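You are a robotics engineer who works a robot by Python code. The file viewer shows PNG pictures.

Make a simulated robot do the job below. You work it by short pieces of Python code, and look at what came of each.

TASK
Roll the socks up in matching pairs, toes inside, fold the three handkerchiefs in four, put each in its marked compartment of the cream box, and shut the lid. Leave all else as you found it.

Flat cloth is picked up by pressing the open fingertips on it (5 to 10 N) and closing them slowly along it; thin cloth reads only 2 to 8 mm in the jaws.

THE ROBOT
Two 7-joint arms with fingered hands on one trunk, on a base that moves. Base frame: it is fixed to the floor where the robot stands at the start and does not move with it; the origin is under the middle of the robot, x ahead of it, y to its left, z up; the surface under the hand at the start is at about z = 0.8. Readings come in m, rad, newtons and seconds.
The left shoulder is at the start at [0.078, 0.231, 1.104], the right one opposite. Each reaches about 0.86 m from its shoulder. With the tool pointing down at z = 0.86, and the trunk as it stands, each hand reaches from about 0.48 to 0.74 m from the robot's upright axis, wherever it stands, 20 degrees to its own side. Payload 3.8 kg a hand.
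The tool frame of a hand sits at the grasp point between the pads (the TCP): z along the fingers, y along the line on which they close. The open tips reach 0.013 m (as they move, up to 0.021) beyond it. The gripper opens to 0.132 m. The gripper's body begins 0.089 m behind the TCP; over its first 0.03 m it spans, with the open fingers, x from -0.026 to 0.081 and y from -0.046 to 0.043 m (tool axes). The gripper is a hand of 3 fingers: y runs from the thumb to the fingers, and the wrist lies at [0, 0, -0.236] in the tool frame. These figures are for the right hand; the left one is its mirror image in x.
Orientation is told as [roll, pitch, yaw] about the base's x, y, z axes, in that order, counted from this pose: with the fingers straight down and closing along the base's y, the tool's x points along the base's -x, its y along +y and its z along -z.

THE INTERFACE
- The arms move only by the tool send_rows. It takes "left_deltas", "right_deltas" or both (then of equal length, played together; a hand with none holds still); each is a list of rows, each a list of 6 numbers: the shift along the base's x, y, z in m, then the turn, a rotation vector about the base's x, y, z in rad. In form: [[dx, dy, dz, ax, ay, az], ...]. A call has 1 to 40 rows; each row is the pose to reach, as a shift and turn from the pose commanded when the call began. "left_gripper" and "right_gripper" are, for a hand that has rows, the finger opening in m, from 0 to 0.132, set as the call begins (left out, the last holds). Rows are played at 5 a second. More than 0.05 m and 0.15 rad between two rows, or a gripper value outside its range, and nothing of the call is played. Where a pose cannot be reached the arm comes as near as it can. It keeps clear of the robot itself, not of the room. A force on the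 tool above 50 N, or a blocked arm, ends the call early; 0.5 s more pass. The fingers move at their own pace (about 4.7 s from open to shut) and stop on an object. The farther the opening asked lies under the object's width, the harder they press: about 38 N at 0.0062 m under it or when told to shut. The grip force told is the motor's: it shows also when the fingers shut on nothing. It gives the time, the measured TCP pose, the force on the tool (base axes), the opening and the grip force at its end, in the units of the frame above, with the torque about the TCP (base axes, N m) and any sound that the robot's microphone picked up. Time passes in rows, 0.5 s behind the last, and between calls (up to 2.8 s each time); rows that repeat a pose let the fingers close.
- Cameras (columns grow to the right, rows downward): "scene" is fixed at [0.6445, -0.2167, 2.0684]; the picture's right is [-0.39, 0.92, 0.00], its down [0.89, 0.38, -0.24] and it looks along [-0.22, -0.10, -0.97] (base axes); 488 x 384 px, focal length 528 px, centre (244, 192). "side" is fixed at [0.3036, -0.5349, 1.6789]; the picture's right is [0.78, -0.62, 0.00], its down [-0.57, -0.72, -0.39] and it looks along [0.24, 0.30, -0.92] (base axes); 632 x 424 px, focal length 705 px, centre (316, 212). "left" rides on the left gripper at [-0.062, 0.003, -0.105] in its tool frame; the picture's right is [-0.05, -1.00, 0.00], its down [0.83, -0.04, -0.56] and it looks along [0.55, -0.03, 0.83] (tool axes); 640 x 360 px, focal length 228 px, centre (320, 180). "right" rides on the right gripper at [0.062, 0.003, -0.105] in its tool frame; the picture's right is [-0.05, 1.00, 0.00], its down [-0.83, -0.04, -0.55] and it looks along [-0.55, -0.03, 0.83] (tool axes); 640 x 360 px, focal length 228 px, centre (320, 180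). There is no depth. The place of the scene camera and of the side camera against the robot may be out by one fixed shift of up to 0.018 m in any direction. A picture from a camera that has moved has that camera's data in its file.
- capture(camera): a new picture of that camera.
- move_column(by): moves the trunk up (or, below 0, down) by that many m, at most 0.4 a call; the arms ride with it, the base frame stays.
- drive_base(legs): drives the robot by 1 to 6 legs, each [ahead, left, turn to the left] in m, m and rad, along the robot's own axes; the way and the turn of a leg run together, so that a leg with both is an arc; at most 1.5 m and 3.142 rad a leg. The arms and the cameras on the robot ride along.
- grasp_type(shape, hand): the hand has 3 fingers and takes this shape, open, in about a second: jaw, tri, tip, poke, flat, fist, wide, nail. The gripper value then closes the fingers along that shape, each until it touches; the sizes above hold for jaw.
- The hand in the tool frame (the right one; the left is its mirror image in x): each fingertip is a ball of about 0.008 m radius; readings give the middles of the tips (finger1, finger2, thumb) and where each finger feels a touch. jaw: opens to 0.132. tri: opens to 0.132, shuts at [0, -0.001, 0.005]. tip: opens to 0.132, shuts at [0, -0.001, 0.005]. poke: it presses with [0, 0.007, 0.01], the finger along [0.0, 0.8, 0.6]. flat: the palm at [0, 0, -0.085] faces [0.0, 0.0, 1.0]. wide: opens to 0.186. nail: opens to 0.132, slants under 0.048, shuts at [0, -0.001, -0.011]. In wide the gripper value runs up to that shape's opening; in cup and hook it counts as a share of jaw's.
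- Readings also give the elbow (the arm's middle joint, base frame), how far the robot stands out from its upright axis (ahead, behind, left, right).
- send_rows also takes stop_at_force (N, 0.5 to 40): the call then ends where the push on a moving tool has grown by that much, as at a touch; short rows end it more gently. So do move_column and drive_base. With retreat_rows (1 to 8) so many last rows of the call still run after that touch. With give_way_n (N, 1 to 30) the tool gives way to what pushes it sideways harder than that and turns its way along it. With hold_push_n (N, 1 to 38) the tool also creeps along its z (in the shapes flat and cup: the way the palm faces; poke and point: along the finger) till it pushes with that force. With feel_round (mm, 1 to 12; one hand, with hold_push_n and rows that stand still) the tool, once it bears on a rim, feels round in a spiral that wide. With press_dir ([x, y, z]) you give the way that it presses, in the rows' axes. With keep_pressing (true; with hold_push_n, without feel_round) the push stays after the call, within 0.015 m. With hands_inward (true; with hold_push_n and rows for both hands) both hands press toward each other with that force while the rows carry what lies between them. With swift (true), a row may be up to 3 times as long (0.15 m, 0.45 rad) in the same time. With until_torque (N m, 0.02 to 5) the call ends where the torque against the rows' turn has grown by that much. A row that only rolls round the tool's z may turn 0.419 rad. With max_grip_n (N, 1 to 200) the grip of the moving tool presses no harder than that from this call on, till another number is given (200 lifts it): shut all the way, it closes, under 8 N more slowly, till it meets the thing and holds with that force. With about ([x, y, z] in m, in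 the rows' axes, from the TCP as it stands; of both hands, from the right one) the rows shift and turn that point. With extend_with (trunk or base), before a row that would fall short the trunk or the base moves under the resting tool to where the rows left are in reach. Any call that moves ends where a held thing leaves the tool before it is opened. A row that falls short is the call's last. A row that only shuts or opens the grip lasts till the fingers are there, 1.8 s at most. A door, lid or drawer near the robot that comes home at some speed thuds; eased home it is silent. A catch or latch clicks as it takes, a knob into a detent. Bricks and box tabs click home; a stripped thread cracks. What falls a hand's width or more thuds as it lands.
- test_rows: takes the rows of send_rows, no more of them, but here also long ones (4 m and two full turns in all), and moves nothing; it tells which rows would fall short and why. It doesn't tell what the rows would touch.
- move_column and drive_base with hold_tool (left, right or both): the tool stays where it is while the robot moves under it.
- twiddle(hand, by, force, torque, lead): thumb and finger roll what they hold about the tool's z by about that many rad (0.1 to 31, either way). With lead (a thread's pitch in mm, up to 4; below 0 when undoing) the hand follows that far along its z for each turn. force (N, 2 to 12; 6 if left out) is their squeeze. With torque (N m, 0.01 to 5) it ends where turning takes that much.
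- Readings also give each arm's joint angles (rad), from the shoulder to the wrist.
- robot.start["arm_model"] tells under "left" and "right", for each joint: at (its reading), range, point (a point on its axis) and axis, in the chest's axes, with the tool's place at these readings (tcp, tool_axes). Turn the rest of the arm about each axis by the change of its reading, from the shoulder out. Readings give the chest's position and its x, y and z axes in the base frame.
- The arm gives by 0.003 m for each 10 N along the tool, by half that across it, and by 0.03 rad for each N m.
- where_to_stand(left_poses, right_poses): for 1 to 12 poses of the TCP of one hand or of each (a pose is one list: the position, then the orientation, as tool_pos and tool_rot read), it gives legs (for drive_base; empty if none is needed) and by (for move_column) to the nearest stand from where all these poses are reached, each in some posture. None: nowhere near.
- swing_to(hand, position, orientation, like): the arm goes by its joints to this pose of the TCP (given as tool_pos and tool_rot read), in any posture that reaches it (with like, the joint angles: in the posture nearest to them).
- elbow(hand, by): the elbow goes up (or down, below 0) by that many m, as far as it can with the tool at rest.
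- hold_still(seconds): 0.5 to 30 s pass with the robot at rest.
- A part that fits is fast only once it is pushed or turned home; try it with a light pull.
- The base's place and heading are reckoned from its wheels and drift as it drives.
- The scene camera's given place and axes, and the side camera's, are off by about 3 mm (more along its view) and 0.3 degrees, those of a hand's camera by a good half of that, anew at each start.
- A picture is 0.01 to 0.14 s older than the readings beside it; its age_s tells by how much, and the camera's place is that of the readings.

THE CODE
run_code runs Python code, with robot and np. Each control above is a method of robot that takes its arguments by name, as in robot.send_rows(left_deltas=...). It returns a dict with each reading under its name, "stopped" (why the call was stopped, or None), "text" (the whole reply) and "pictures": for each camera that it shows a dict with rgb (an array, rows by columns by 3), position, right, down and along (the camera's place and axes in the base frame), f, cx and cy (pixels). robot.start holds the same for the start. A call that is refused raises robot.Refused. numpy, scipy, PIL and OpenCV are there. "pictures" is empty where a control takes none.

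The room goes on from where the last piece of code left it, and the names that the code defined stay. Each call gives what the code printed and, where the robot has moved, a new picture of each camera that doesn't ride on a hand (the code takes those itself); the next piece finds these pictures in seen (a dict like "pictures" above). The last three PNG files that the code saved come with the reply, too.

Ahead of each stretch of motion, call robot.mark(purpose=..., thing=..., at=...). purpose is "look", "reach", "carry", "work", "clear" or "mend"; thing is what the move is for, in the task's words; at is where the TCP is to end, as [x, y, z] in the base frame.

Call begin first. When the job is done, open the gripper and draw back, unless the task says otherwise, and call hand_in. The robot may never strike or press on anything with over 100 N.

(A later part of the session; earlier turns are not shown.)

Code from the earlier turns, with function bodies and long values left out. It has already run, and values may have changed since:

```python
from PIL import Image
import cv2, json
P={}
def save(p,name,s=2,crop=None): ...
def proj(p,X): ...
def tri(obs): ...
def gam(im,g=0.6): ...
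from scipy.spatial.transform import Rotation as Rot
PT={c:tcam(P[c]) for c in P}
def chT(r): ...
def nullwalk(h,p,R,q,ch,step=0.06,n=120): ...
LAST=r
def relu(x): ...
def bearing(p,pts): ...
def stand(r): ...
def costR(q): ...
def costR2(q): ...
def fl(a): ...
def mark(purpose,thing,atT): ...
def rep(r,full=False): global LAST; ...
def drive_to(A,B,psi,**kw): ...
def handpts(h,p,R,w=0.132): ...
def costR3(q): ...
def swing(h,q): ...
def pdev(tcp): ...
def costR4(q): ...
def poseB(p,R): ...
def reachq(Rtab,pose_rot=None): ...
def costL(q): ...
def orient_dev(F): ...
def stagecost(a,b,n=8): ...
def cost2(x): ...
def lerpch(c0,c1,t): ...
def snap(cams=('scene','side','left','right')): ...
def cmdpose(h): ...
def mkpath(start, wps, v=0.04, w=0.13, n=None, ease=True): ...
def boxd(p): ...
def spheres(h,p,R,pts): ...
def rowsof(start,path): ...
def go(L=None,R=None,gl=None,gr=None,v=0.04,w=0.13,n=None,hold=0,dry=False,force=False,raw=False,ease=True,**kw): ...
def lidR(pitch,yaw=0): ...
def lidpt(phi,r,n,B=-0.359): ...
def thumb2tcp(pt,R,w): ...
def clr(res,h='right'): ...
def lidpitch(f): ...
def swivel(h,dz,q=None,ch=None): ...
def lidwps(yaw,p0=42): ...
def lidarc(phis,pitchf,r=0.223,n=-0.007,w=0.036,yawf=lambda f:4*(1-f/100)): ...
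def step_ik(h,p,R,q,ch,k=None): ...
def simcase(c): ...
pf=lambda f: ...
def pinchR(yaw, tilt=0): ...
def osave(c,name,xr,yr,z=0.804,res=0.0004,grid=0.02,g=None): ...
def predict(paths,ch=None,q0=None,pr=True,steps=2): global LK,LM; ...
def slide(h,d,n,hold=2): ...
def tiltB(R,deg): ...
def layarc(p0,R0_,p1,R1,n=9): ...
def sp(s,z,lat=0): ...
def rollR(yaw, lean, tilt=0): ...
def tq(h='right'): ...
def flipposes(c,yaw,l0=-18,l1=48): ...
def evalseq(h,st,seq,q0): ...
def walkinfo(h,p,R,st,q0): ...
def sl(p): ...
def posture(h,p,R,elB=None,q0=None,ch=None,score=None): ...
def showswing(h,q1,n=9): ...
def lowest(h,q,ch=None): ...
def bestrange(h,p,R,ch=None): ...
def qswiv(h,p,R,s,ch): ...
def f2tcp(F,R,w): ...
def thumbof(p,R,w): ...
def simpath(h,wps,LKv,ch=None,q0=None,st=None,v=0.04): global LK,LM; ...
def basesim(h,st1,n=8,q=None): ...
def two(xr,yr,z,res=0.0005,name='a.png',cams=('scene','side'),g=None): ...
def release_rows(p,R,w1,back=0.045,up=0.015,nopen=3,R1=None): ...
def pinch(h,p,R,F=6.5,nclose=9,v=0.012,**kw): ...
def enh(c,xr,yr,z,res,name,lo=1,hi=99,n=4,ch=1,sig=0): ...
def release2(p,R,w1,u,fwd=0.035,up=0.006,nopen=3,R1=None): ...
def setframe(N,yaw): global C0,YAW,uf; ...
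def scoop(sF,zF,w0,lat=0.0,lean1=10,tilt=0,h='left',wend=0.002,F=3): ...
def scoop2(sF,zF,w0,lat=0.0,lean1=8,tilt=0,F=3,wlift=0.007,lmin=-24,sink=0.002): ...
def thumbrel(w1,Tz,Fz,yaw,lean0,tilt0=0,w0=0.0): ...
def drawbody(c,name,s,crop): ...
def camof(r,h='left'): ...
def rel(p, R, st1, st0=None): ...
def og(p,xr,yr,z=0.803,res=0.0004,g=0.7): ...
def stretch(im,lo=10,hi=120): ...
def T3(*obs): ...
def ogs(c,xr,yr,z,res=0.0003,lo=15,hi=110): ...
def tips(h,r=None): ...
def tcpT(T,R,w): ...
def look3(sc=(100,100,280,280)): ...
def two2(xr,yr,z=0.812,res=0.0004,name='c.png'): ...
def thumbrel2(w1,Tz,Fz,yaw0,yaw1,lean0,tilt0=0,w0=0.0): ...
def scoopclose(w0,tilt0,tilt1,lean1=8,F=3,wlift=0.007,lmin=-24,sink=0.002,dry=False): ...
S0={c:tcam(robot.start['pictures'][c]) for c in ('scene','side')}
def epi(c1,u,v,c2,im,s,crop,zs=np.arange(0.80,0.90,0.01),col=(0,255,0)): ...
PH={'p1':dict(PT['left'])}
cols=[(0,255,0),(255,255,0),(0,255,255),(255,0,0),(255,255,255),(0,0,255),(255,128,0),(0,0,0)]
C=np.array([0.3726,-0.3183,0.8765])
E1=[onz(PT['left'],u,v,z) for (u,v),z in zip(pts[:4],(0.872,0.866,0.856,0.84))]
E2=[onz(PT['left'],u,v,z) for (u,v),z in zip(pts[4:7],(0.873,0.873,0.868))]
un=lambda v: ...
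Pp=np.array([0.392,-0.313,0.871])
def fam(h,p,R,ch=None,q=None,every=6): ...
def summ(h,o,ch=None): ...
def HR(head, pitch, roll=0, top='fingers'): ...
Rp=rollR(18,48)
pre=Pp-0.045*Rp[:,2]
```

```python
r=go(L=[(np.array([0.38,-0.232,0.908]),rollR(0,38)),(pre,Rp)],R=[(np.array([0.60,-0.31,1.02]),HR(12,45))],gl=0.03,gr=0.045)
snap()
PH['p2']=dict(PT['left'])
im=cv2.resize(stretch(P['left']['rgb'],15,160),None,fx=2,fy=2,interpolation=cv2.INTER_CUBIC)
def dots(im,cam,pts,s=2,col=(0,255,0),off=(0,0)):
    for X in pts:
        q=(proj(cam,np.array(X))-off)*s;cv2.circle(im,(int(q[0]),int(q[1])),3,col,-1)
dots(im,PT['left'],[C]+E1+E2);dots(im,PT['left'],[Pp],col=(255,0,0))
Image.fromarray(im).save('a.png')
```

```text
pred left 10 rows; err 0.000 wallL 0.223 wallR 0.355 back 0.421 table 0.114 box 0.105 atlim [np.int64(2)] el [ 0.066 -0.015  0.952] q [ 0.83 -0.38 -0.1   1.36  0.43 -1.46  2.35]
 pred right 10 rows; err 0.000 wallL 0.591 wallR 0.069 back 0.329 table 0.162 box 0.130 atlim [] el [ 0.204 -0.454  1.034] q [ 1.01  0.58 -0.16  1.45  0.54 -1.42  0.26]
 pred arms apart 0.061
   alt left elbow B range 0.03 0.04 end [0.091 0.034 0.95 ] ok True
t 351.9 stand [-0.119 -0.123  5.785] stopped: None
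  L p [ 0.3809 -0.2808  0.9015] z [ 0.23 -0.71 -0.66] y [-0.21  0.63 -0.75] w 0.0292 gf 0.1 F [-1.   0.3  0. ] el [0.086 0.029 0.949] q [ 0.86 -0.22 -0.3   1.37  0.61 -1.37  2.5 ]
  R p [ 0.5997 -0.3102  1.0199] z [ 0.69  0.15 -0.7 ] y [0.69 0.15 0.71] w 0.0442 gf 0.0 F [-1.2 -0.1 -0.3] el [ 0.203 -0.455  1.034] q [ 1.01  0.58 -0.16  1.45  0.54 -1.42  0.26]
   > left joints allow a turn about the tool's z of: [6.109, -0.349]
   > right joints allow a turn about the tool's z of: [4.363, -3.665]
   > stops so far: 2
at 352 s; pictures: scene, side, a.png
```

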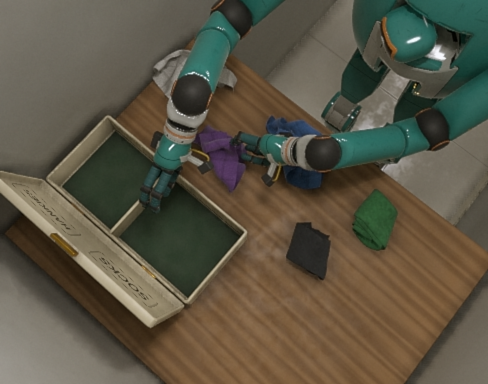

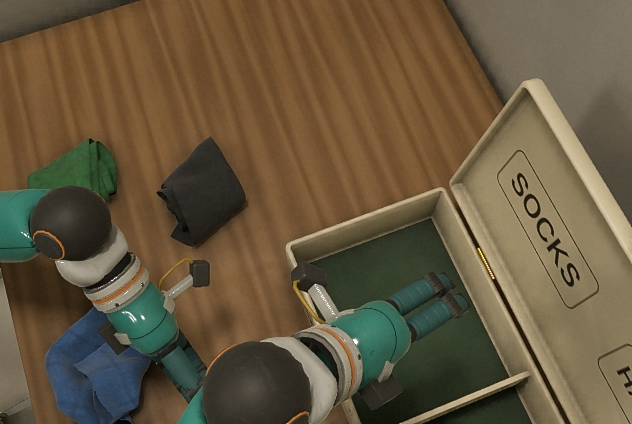

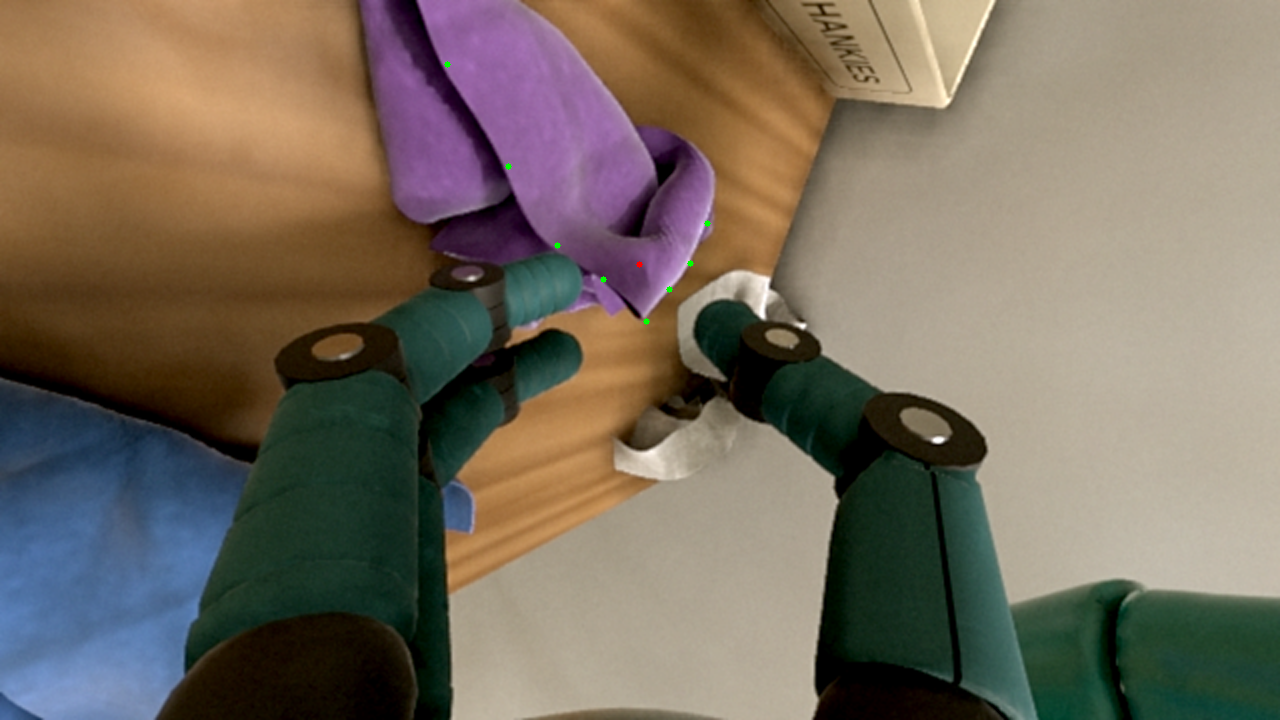

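```python
save(stretch(P['left']['rgb'],15,160),'a.png',8,(240,60,380,180))
C,e=tri([(PH['p1'],459,86.5),(PH['p2'],320.5,159.5)]);print(C,e)
p,R=cmdpose('left')
for X in [C]+E1+E2: print(np.round(X,3),'tool@Pp',(Rp.T@(X-Pp)).round(3))
```

```text
[ 0.3723183  -0.31996259  0.8741892 ] [array([-1.6,  0.3]), array([1.4, 0.2])]
[ 0.372 -0.32   0.874] tool@Pp [ 0.021 -0.003 -0.002]
[ 0.386 -0.296  0.872] tool@Pp [ 0.     0.012 -0.014]
[ 0.394 -0.279  0.866] tool@Pp [-0.013  0.025 -0.02 ]
[ 0.412 -0.265  0.856] tool@Pp [-0.034  0.037 -0.019]
[ 0.432 -0.254  0.84 ] tool@Pp [-0.056  0.052 -0.012]
[ 0.384 -0.333  0.873] tool@Pp [ 0.014 -0.013  0.011]
[ 0.394 -0.343  0.873] tool@Pp [ 0.007 -0.021  0.02 ]
[ 0.411 -0.354  0.868] tool@Pp [-0.005 -0.028  0.036]
at 352 s; pictures: scene, side, a.png
```

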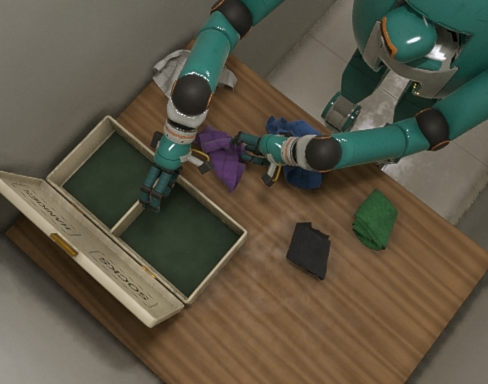

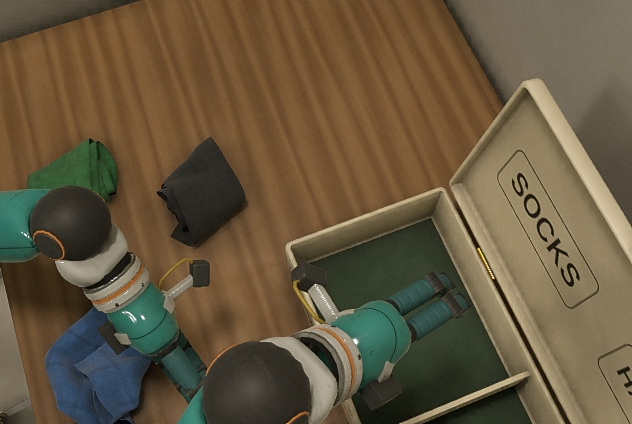

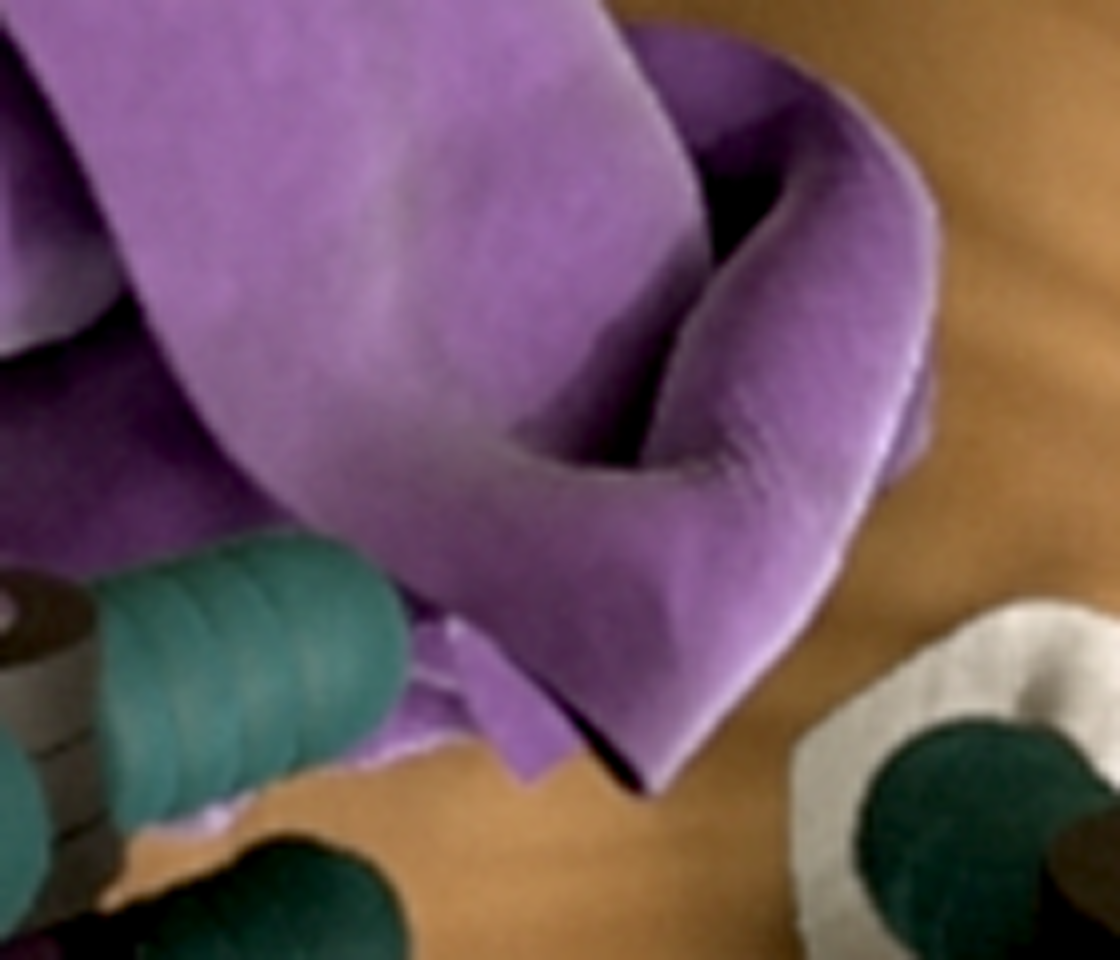

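```python
def zoomim(cam,crop,s,lo=10,hi=150):
    return cv2.resize(stretch(cam['rgb'],lo,hi)[crop[1]:crop[3],crop[0]:crop[2]],None,fx=s,fy=s,interpolation=cv2.INTER_CUBIC)
pts=[(306,157.5),(297,137.5),(216,123),(262,164),(355,117)]
for nm,cam,crop,s in [('a.png',S0['scene'],(185,118,255,198),12),('b.png',PH['p1'],(300,0,510,125),6)]:
    im=zoomim(cam,crop,s)
    for (u,v),col in zip(pts,cols): epi(PH['p2'],u,v,cam,im,s,crop,col=col,zs=np.arange(0.80,0.88,0.01))
    Image.fromarray(im).save(nm)
Image.fromarray(zoomim(PH['p2'],(170,0,380,180),6)).save('c.png')
```

```text
at 352 s; pictures: a.png, b.png, c.png
```

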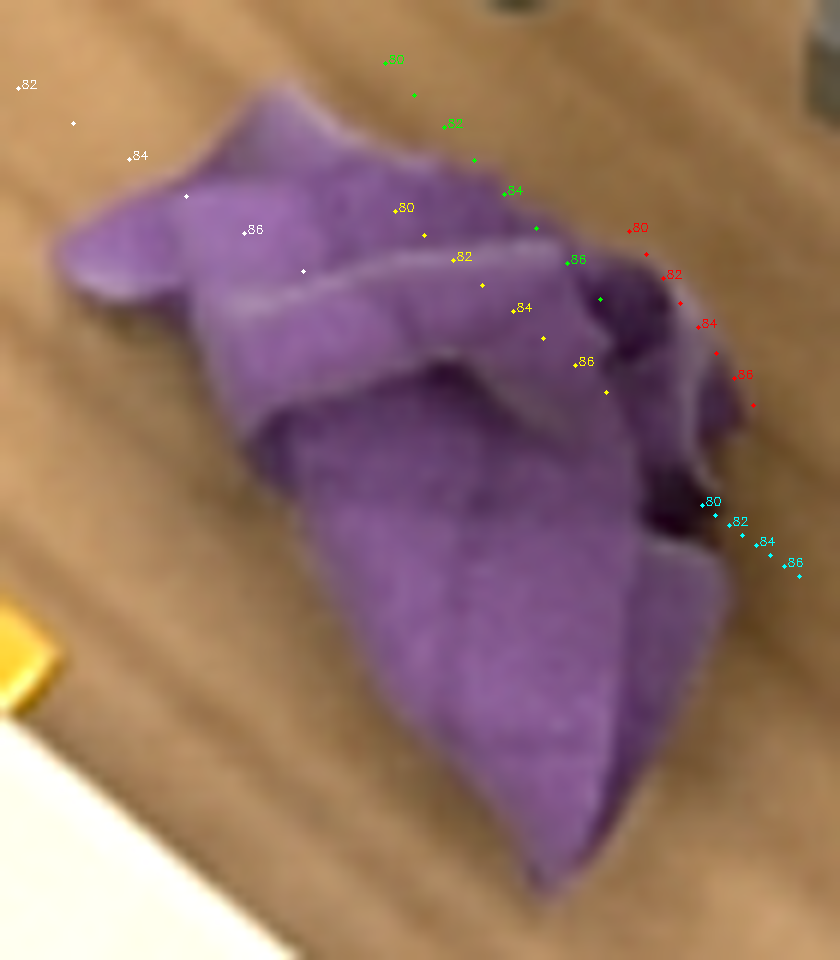

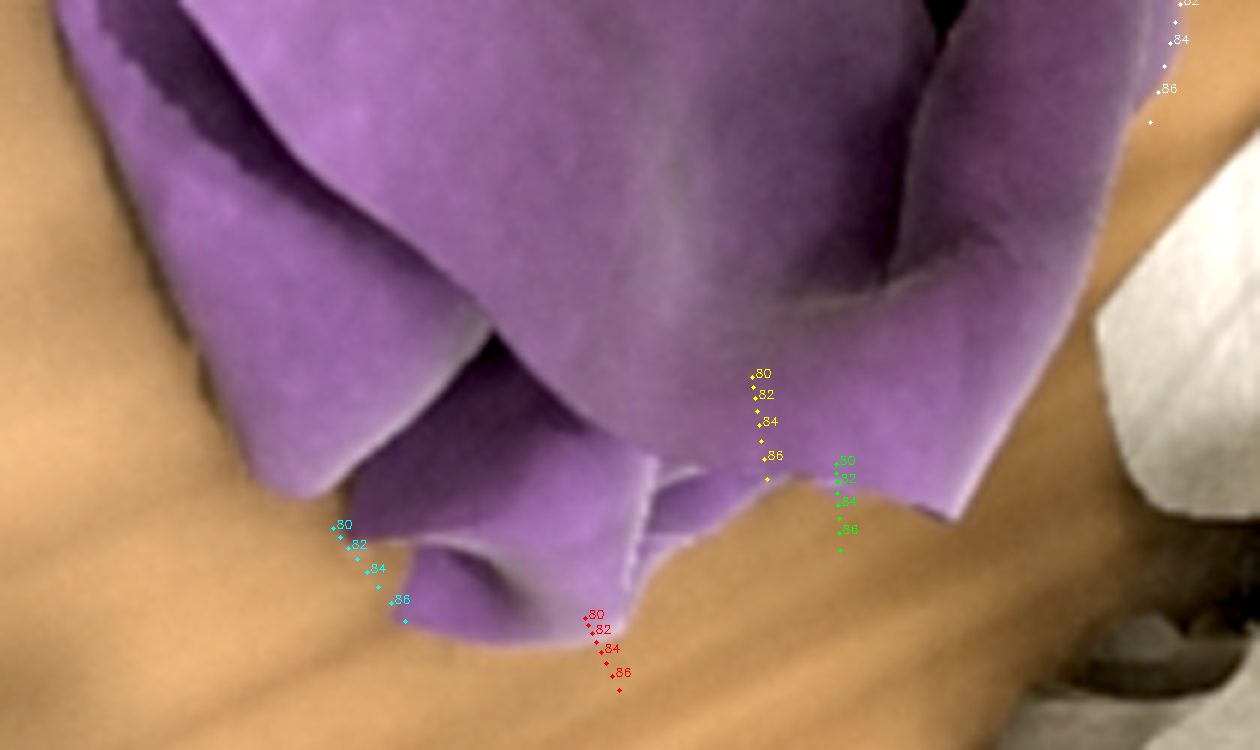

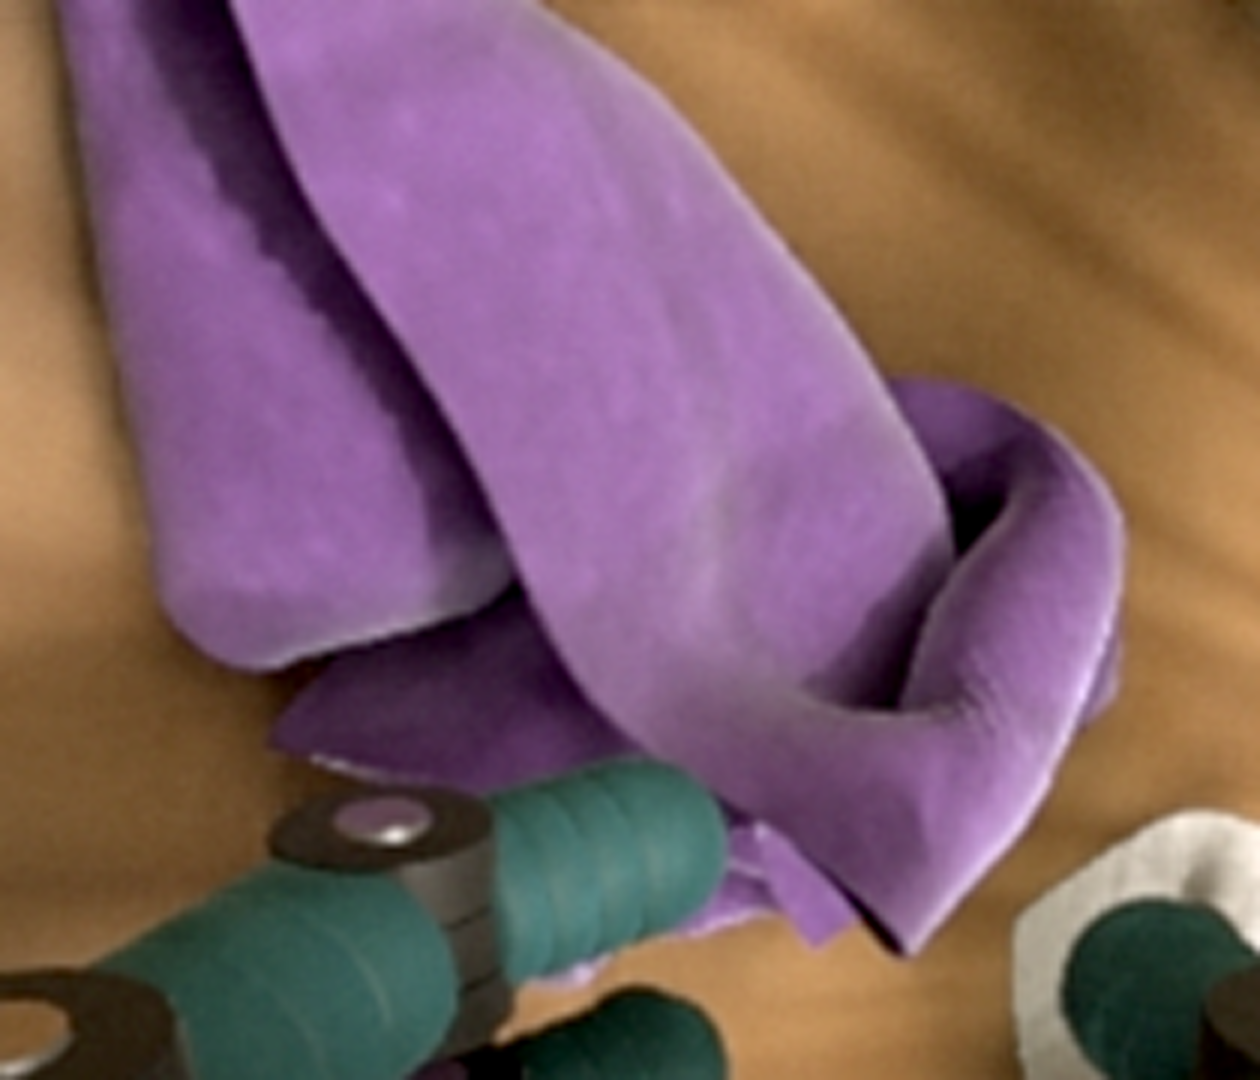

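```python
Pf=Pp+Rp@np.array([0.006,0.002,0.0])
r=go(L=[(Pp+Rp@np.array([0.013,0.007,-0.018]),Rp),(Pp+Rp@np.array([0.007,0.005,0.0]),Rp)],v=0.012)
snap(['left']);Image.fromarray(zoomim(PT['left'],(170,40,470,260),4)).save('a.png')
r=go(L=[(Pf,Rp)],n=3,hold=4,gl=0.0);print(tips('left'))
snap(['left']);Image.fromarray(zoomim(PT['left'],(170,40,470,260),4)).save('b.png')
```

```text
pred left 6 rows; err 0.000 wallL 0.227 wallR 0.324 back 0.457 table 0.092 box 0.091 atlim [] el [0.085 0.012 0.955] q [ 0.88 -0.26 -0.32  1.21  0.59 -1.24  2.46]
   alt left elbow B range 0.035 0.038 end [0.101 0.036 0.96 ] ok True
t 353.6 stand [-0.119 -0.123  5.785] stopped: None
  L p [ 0.3838 -0.3118  0.868 ] z [ 0.23 -0.71 -0.67] y [-0.21  0.64 -0.74] w 0.0292 gf 0.1 F [-1.1  0.3  0.1] el [0.092 0.022 0.956] q [ 0.89 -0.22 -0.38  1.21  0.64 -1.22  2.51]
  R p [ 0.5995 -0.3102  1.0203] z [ 0.69  0.15 -0.7 ] y [0.69 0.15 0.71] w 0.0442 gf 0.2 F [-1.1 -0.  -0.4] el [ 0.203 -0.455  1.034] q [ 1.01  0.58 -0.16  1.45  0.54 -1.42  0.26]
   > left joints allow a turn about the tool's z of: [5.934, -0.349]
   > stops so far: 2
 pred left 7 rows; err 0.000 wallL 0.230 wallR 0.322 back 0.456 table 0.093 box 0.091 atlim [] el [0.094 0.021 0.958] q [ 0.9  -0.23 -0.37  1.2   0.64 -1.21  2.51]
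   alt left elbow B range 0.028 0.041 end [0.108 0.041 0.964] ok True
t 355.4 stand [-0.119 -0.123  5.785] stopped: None
  L p [ 0.3855 -0.3141  0.8691] z [ 0.23 -0.71 -0.67] y [-0.21  0.64 -0.74] w 0.0000 gf 14.9 F [-1.2  0.4 -0.2] el [0.093 0.02  0.958] q [ 0.9  -0.23 -0.37  1.2   0.64 -1.22  2.51]
  R p [ 0.5995 -0.3103  1.0202] z [ 0.69  0.15 -0.7 ] y [0.69 0.15 0.71] w 0.0442 gf 0.0 F [-1.  -0.1 -0.4] el [ 0.203 -0.455  1.034] q [ 1.01  0.58 -0.16  1.45  0.54 -1.42  0.26]
   > left_mean force: [-0.93, 0.75, -0.22]
   > right_mean force: [-1.07, 0.18, -0.4]
   > left joints allow a turn about the tool's z of: [5.934, -0.349]
   > stops so far: 2
['left_fingertips: [[-0.012, 0.0067, 0.0073], [0.0123, 0.0033, 0.0056], [0.0001, -0.0052, 0.0064]]']
at 356 s; pictures: scene, side, a.png, b.png
```

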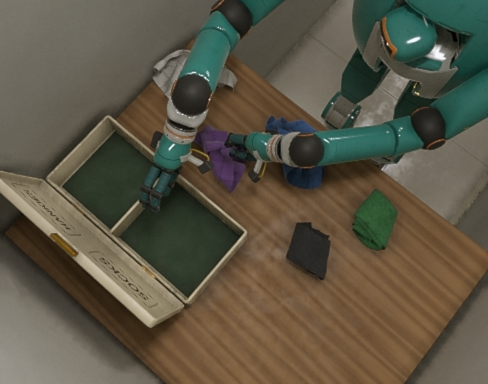

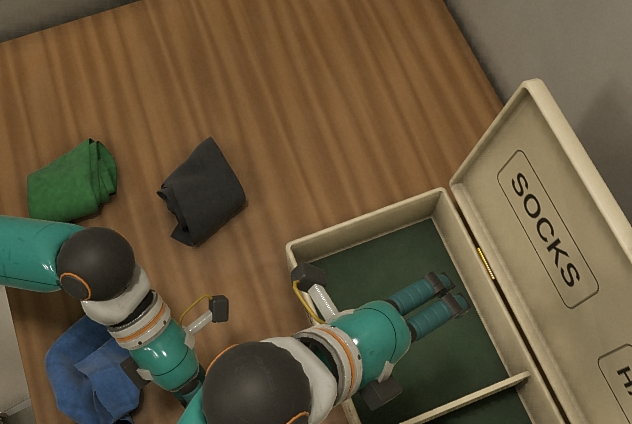

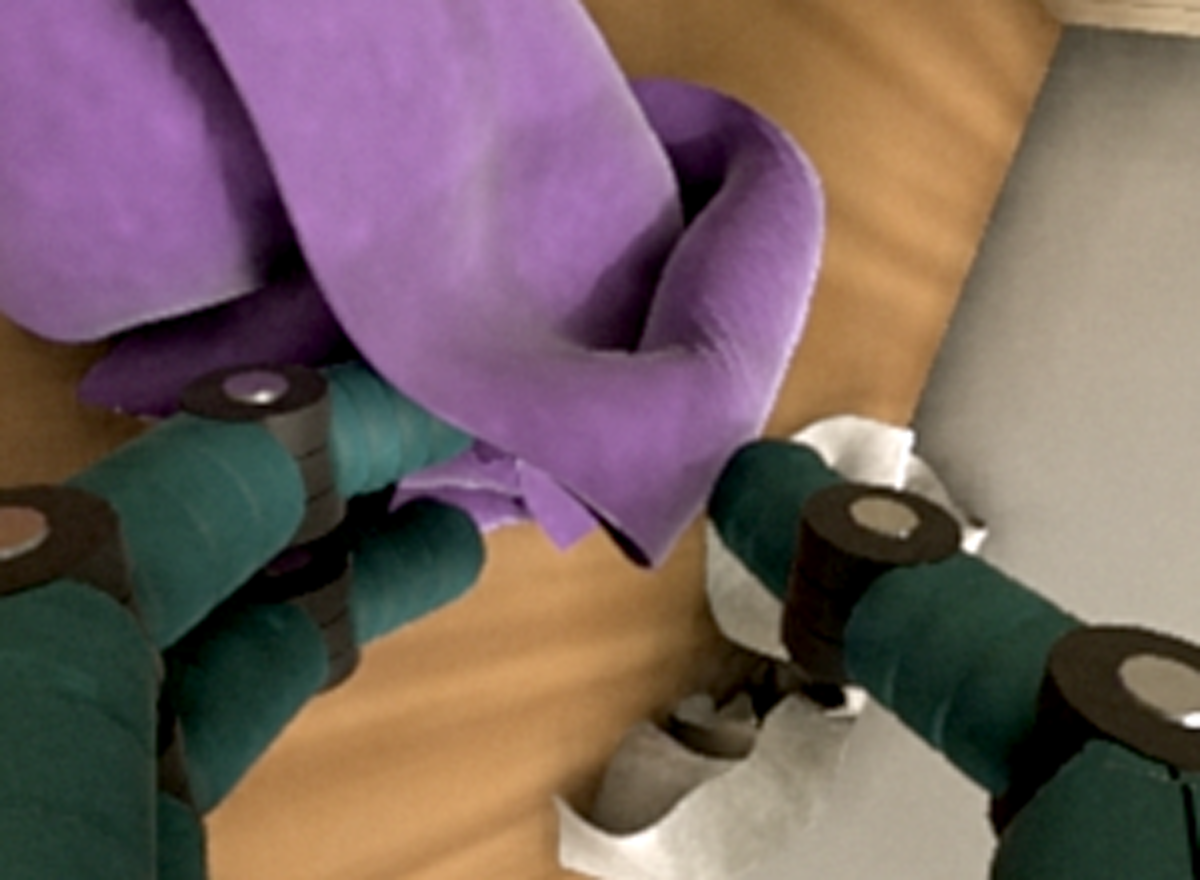

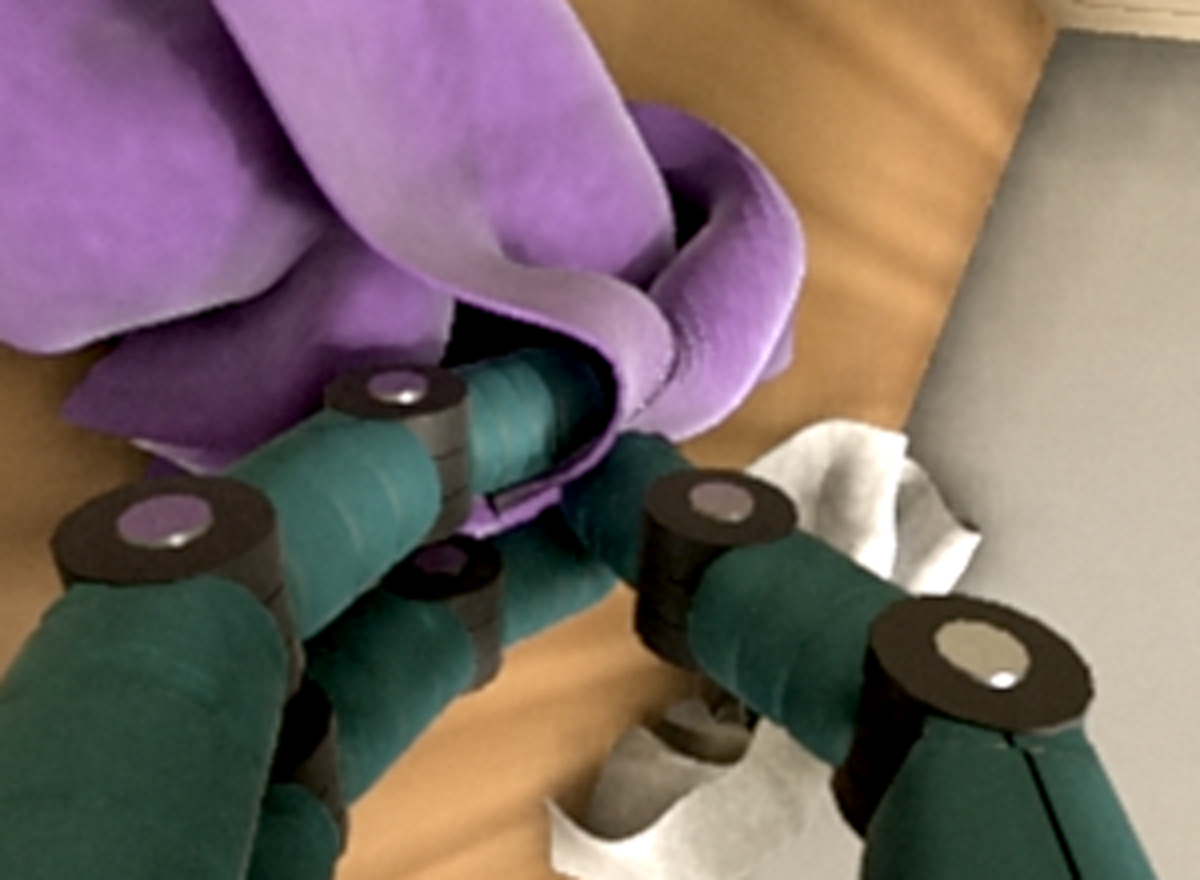

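```python
mark('carry','purple handkerchief',[0.49,-0.11,1.17])
W=[(np.array([0.385,-0.29,0.93]),rollR(16,48)),(np.array([0.41,-0.2,1.06]),HR(-55,52,roll=-150)),(np.array([0.49,-0.11,1.17]),HR(-35,62,roll=-110))]
for W_ in [W]:
  for LKv in (0,1):
    ok,o=simpath('left',W_,LKv);print(LKv,ok,summ('left',o))
print(rollR(18,48).round(2),HR(-72,48,roll=180).round(2),HR(-55,52,roll=-150).round(2),HR(-55,52,roll=150).round(2))
```

```text
0 True err 0.0001 elB 0.024..0.153 sw 30 q2min -0.21 q4 1.25..1.75 q6 -1.56..-1.27 q7 2.11..2.57 qend [ 1.23  0.26 -0.27  1.69  0.64 -1.42  2.11]
1 True err 0.0001 elB 0.031..0.167 sw 34 q2min -0.19 q4 1.25..1.75 q6 -1.52..-1.25 q7 2.16..2.61 qend [ 1.24  0.31 -0.32  1.69  0.68 -1.38  2.16]
[[-0.95 -0.21  0.23]
 [-0.31  0.64 -0.71]
 [ 0.   -0.74 -0.67]] [[-0.95 -0.21  0.23]
 [-0.31  0.64 -0.71]
 [ 0.   -0.74 -0.67]] [[-0.89  0.1   0.45]
 [-0.24  0.72 -0.65]
 [-0.39 -0.68 -0.62]] [[-0.53 -0.72  0.45]
 [-0.75  0.15 -0.65]
 [ 0.39 -0.68 -0.62]]
at 356 s; pictures: scene, side
```

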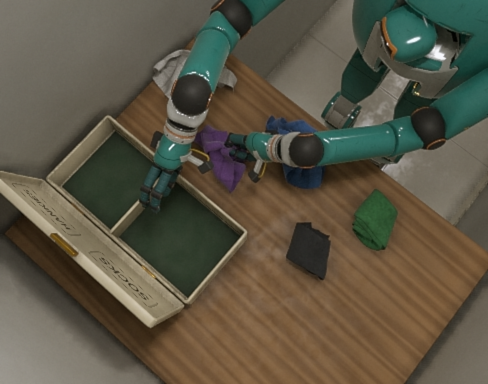

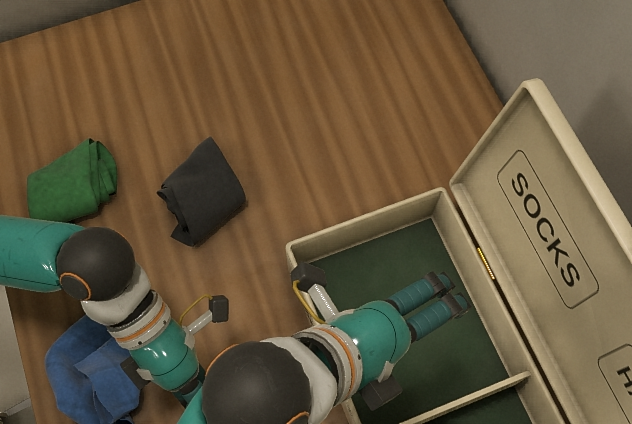

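```python
r=go(L=[(np.array([0.385,-0.29,0.93]),rollR(16,48)),(np.array([0.405,-0.21,1.04]),HR(-55,52,roll=-160))],R=[],v=0.03)
print(tips('left'))
snap()
save(gam(P['left']['rgb'],0.8),'a.png',2);save(P['scene'],'b.png',5,(170,100,330,230))
```

```text
pred left 8 rows; err 0.000 wallL 0.203 wallR 0.327 back 0.454 table 0.106 box 0.098 atlim [] el [0.129 0.075 0.978] q [ 1.   -0.04 -0.29  1.71  0.6  -1.54  2.64]
 pred right 8 rows; err 0.000 wallL 0.601 wallR 0.080 back 0.330 table 0.162 box 0.160 atlim [] el [ 0.203 -0.455  1.034] q [ 1.01  0.58 -0.16  1.45  0.54 -1.42  0.26]
 pred arms apart 0.095
   alt left elbow B range 0.03 0.092 end [0.136 0.092 0.984] ok True
t 357.8 stand [-0.119 -0.123  5.785] stopped: None
  L p [ 0.4052 -0.2107  1.0402] z [ 0.45 -0.64 -0.62] y [-0.06  0.67 -0.74] w 0.0000 gf 14.7 F [-0.8  0.3 -0.3] el [0.128 0.074 0.978] q [ 1.   -0.05 -0.28  1.71  0.59 -1.54  2.64]
  R p [ 0.5994 -0.3104  1.02  ] z [ 0.69  0.15 -0.7 ] y [0.69 0.15 0.71] w 0.0442 gf 0.1 F [-1.  -0.  -0.3] el [ 0.203 -0.455  1.034] q [ 1.01  0.58 -0.16  1.45  0.54 -1.42  0.26]
   > left joints allow a turn about the tool's z of: [6.283, -0.524]
   > right joints allow a turn about the tool's z of: [4.363, -3.665]
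   > stops so far: 2
['left_fingertips: [[-0.012, 0.0067, 0.0073], [0.0118, 0.0021, 0.0044], [-0.0004, -0.003, 0.0057]]']
at 359 s; pictures: scene, side, a.png, b.png
```

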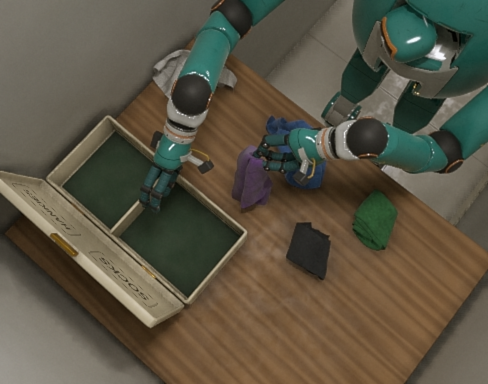

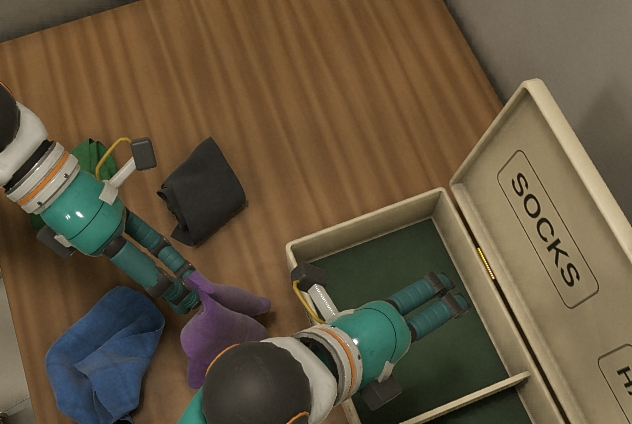

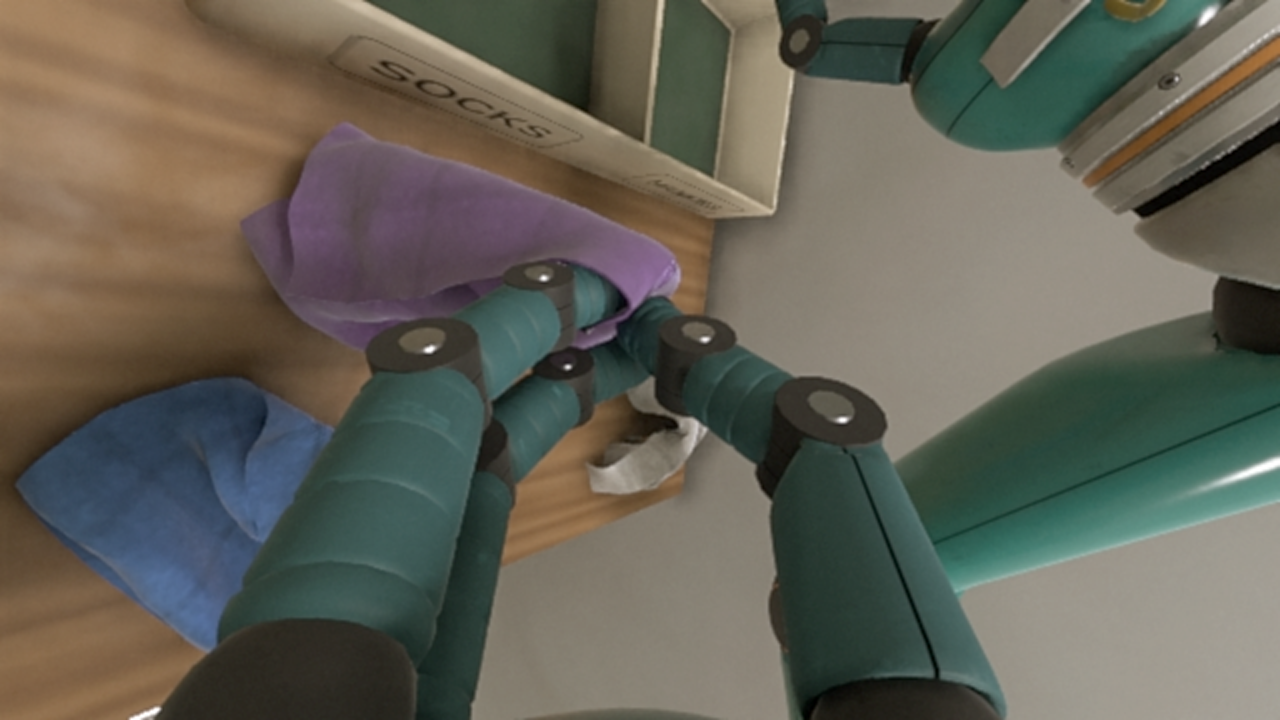

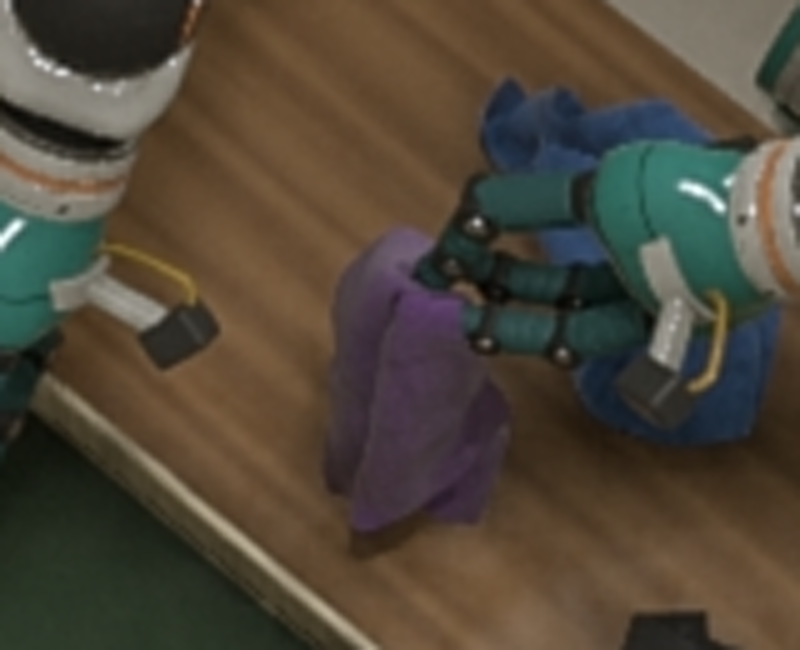

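```python
WL=[(np.array([0.46,-0.14,1.14]),HR(-45,58,roll=-155)),(np.array([0.56,0.01,1.19]),HR(-28,65,roll=-150))]
WR=[(np.array([0.56,-0.20,0.99]),HR(55,65))]
for LKv in (0,1):
    ok,o=simpath('left',WL,LKv);print(LKv,ok,summ('left',o))
    ok,o=simpath('right',WR,LKv);print(LKv,ok,summ('right',o))
go(L=WL,R=WR,v=0.03,dry=True);
```

```text
0 True err 0.0001 elB 0.075..0.159 sw 14 q2min -0.04 q4 1.49..1.72 q6 -1.58..-1.39 q7 2.51..2.66 qend [ 1.23  0.25  0.04  1.49  0.58 -1.39  2.51]
0 True err 0.0002 elB -0.466..-0.455 sw 30 q2min 0.52 q4 1.38..1.51 q6 -1.38..-1.06 q7 -0.64..0.22 qend [ 0.84  0.52 -0.09  1.38  1.22 -1.06 -0.64]
1 True err 0.0001 elB 0.075..0.159 sw 14 q2min -0.04 q4 1.49..1.72 q6 -1.58..-1.39 q7 2.51..2.66 qend [ 1.23  0.25  0.04  1.49  0.58 -1.39  2.51]
1 True err 0.0002 elB -0.466..-0.455 sw 30 q2min 0.52 q4 1.38..1.51 q6 -1.38..-1.06 q7 -0.64..0.22 qend [ 0.84  0.52 -0.09  1.38  1.22 -1.06 -0.64]
 pred left 12 rows; err 0.000 wallL 0.131 wallR 0.423 back 0.367 table 0.116 box 0.236 atlim [] el [0.182 0.159 1.064] q [ 1.23  0.25  0.04  1.49  0.58 -1.39  2.51]
 pred right 12 rows; err 0.000 wallL 0.582 wallR 0.069 back 0.332 table 0.113 box 0.103 atlim [] el [ 0.169 -0.455  0.985] q [ 0.84  0.51 -0.09  1.38  1.22 -1.06 -0.64]
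 pred arms apart 0.127
at 361 s; pictures: scene, side
```

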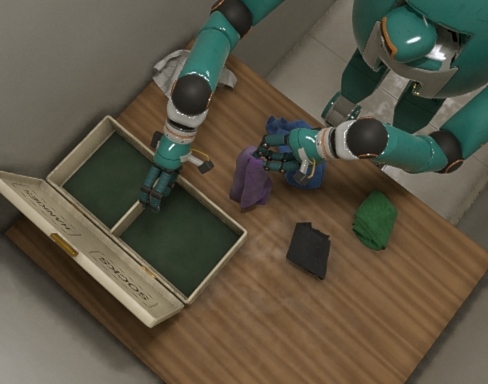

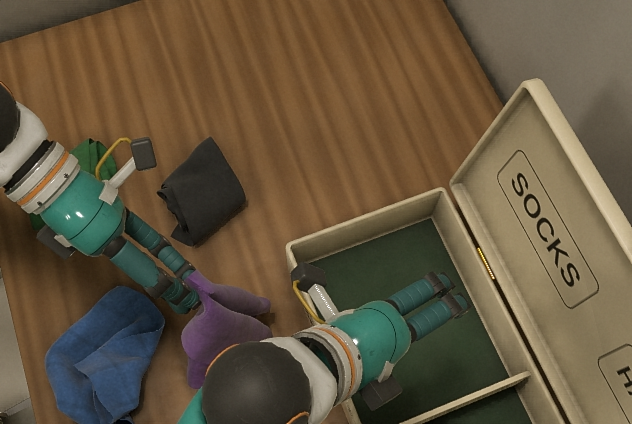

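```python
WR=[(np.array([0.57,-0.19,1.02]),HR(55,78))]
mark('carry','purple handkerchief',[0.56,0.01,1.19])
r=go(L=WL,R=WR,v=0.03)
print(tips('left'))
snap()
save(gam(P['left']['rgb'],0.8),'a.png',2);save(gam(P['right']['rgb'],0.8),'b.png',2);save(gam(P['side']['rgb'],0.8),'c.png',3,(100,0,450,330))
```

```text
pred left 12 rows; err 0.000 wallL 0.131 wallR 0.423 back 0.367 table 0.116 box 0.236 atlim [] el [0.182 0.159 1.064] q [ 1.23  0.25  0.04  1.49  0.58 -1.39  2.51]
 pred right 12 rows; err 0.000 wallL 0.579 wallR 0.069 back 0.332 table 0.101 box 0.108 atlim [] el [ 0.162 -0.445  0.972] q [ 0.81  0.46 -0.04  1.35  1.38 -0.91 -0.81]
 pred arms apart 0.126
t 363.5 stand [-0.119 -0.123  5.785] stopped: None
  L p [0.5598 0.0106 1.1902] z [ 0.8  -0.43 -0.42] y [-0.08  0.62 -0.78] w 0.0000 gf 15.4 F [-0.  -0.5  0.4] el [0.181 0.161 1.064] q [ 1.23  0.26  0.04  1.49  0.59 -1.39  2.51]
  R p [ 0.5704 -0.1908  1.021 ] z [ 0.56  0.8  -0.21] y [0.12 0.17 0.98] w 0.0442 gf 0.0 F [-0.5 -0.6 -0.6] el [ 0.162 -0.444  0.973] q [ 0.81  0.46 -0.03  1.35  1.38 -0.92 -0.81]
   > left joints allow a turn about the tool's z of: [6.283, -1.396]
   > right joints allow a turn about the tool's z of: [5.061, -2.094]
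   > stops so far: 2
['left_fingertips: [[-0.012, 0.0067, 0.0073], [0.0118, 0.0021, 0.0044], [-0.0004, -0.003, 0.0057]]']
at 364 s; pictures: scene, side, a.png, b.png, c.png
```

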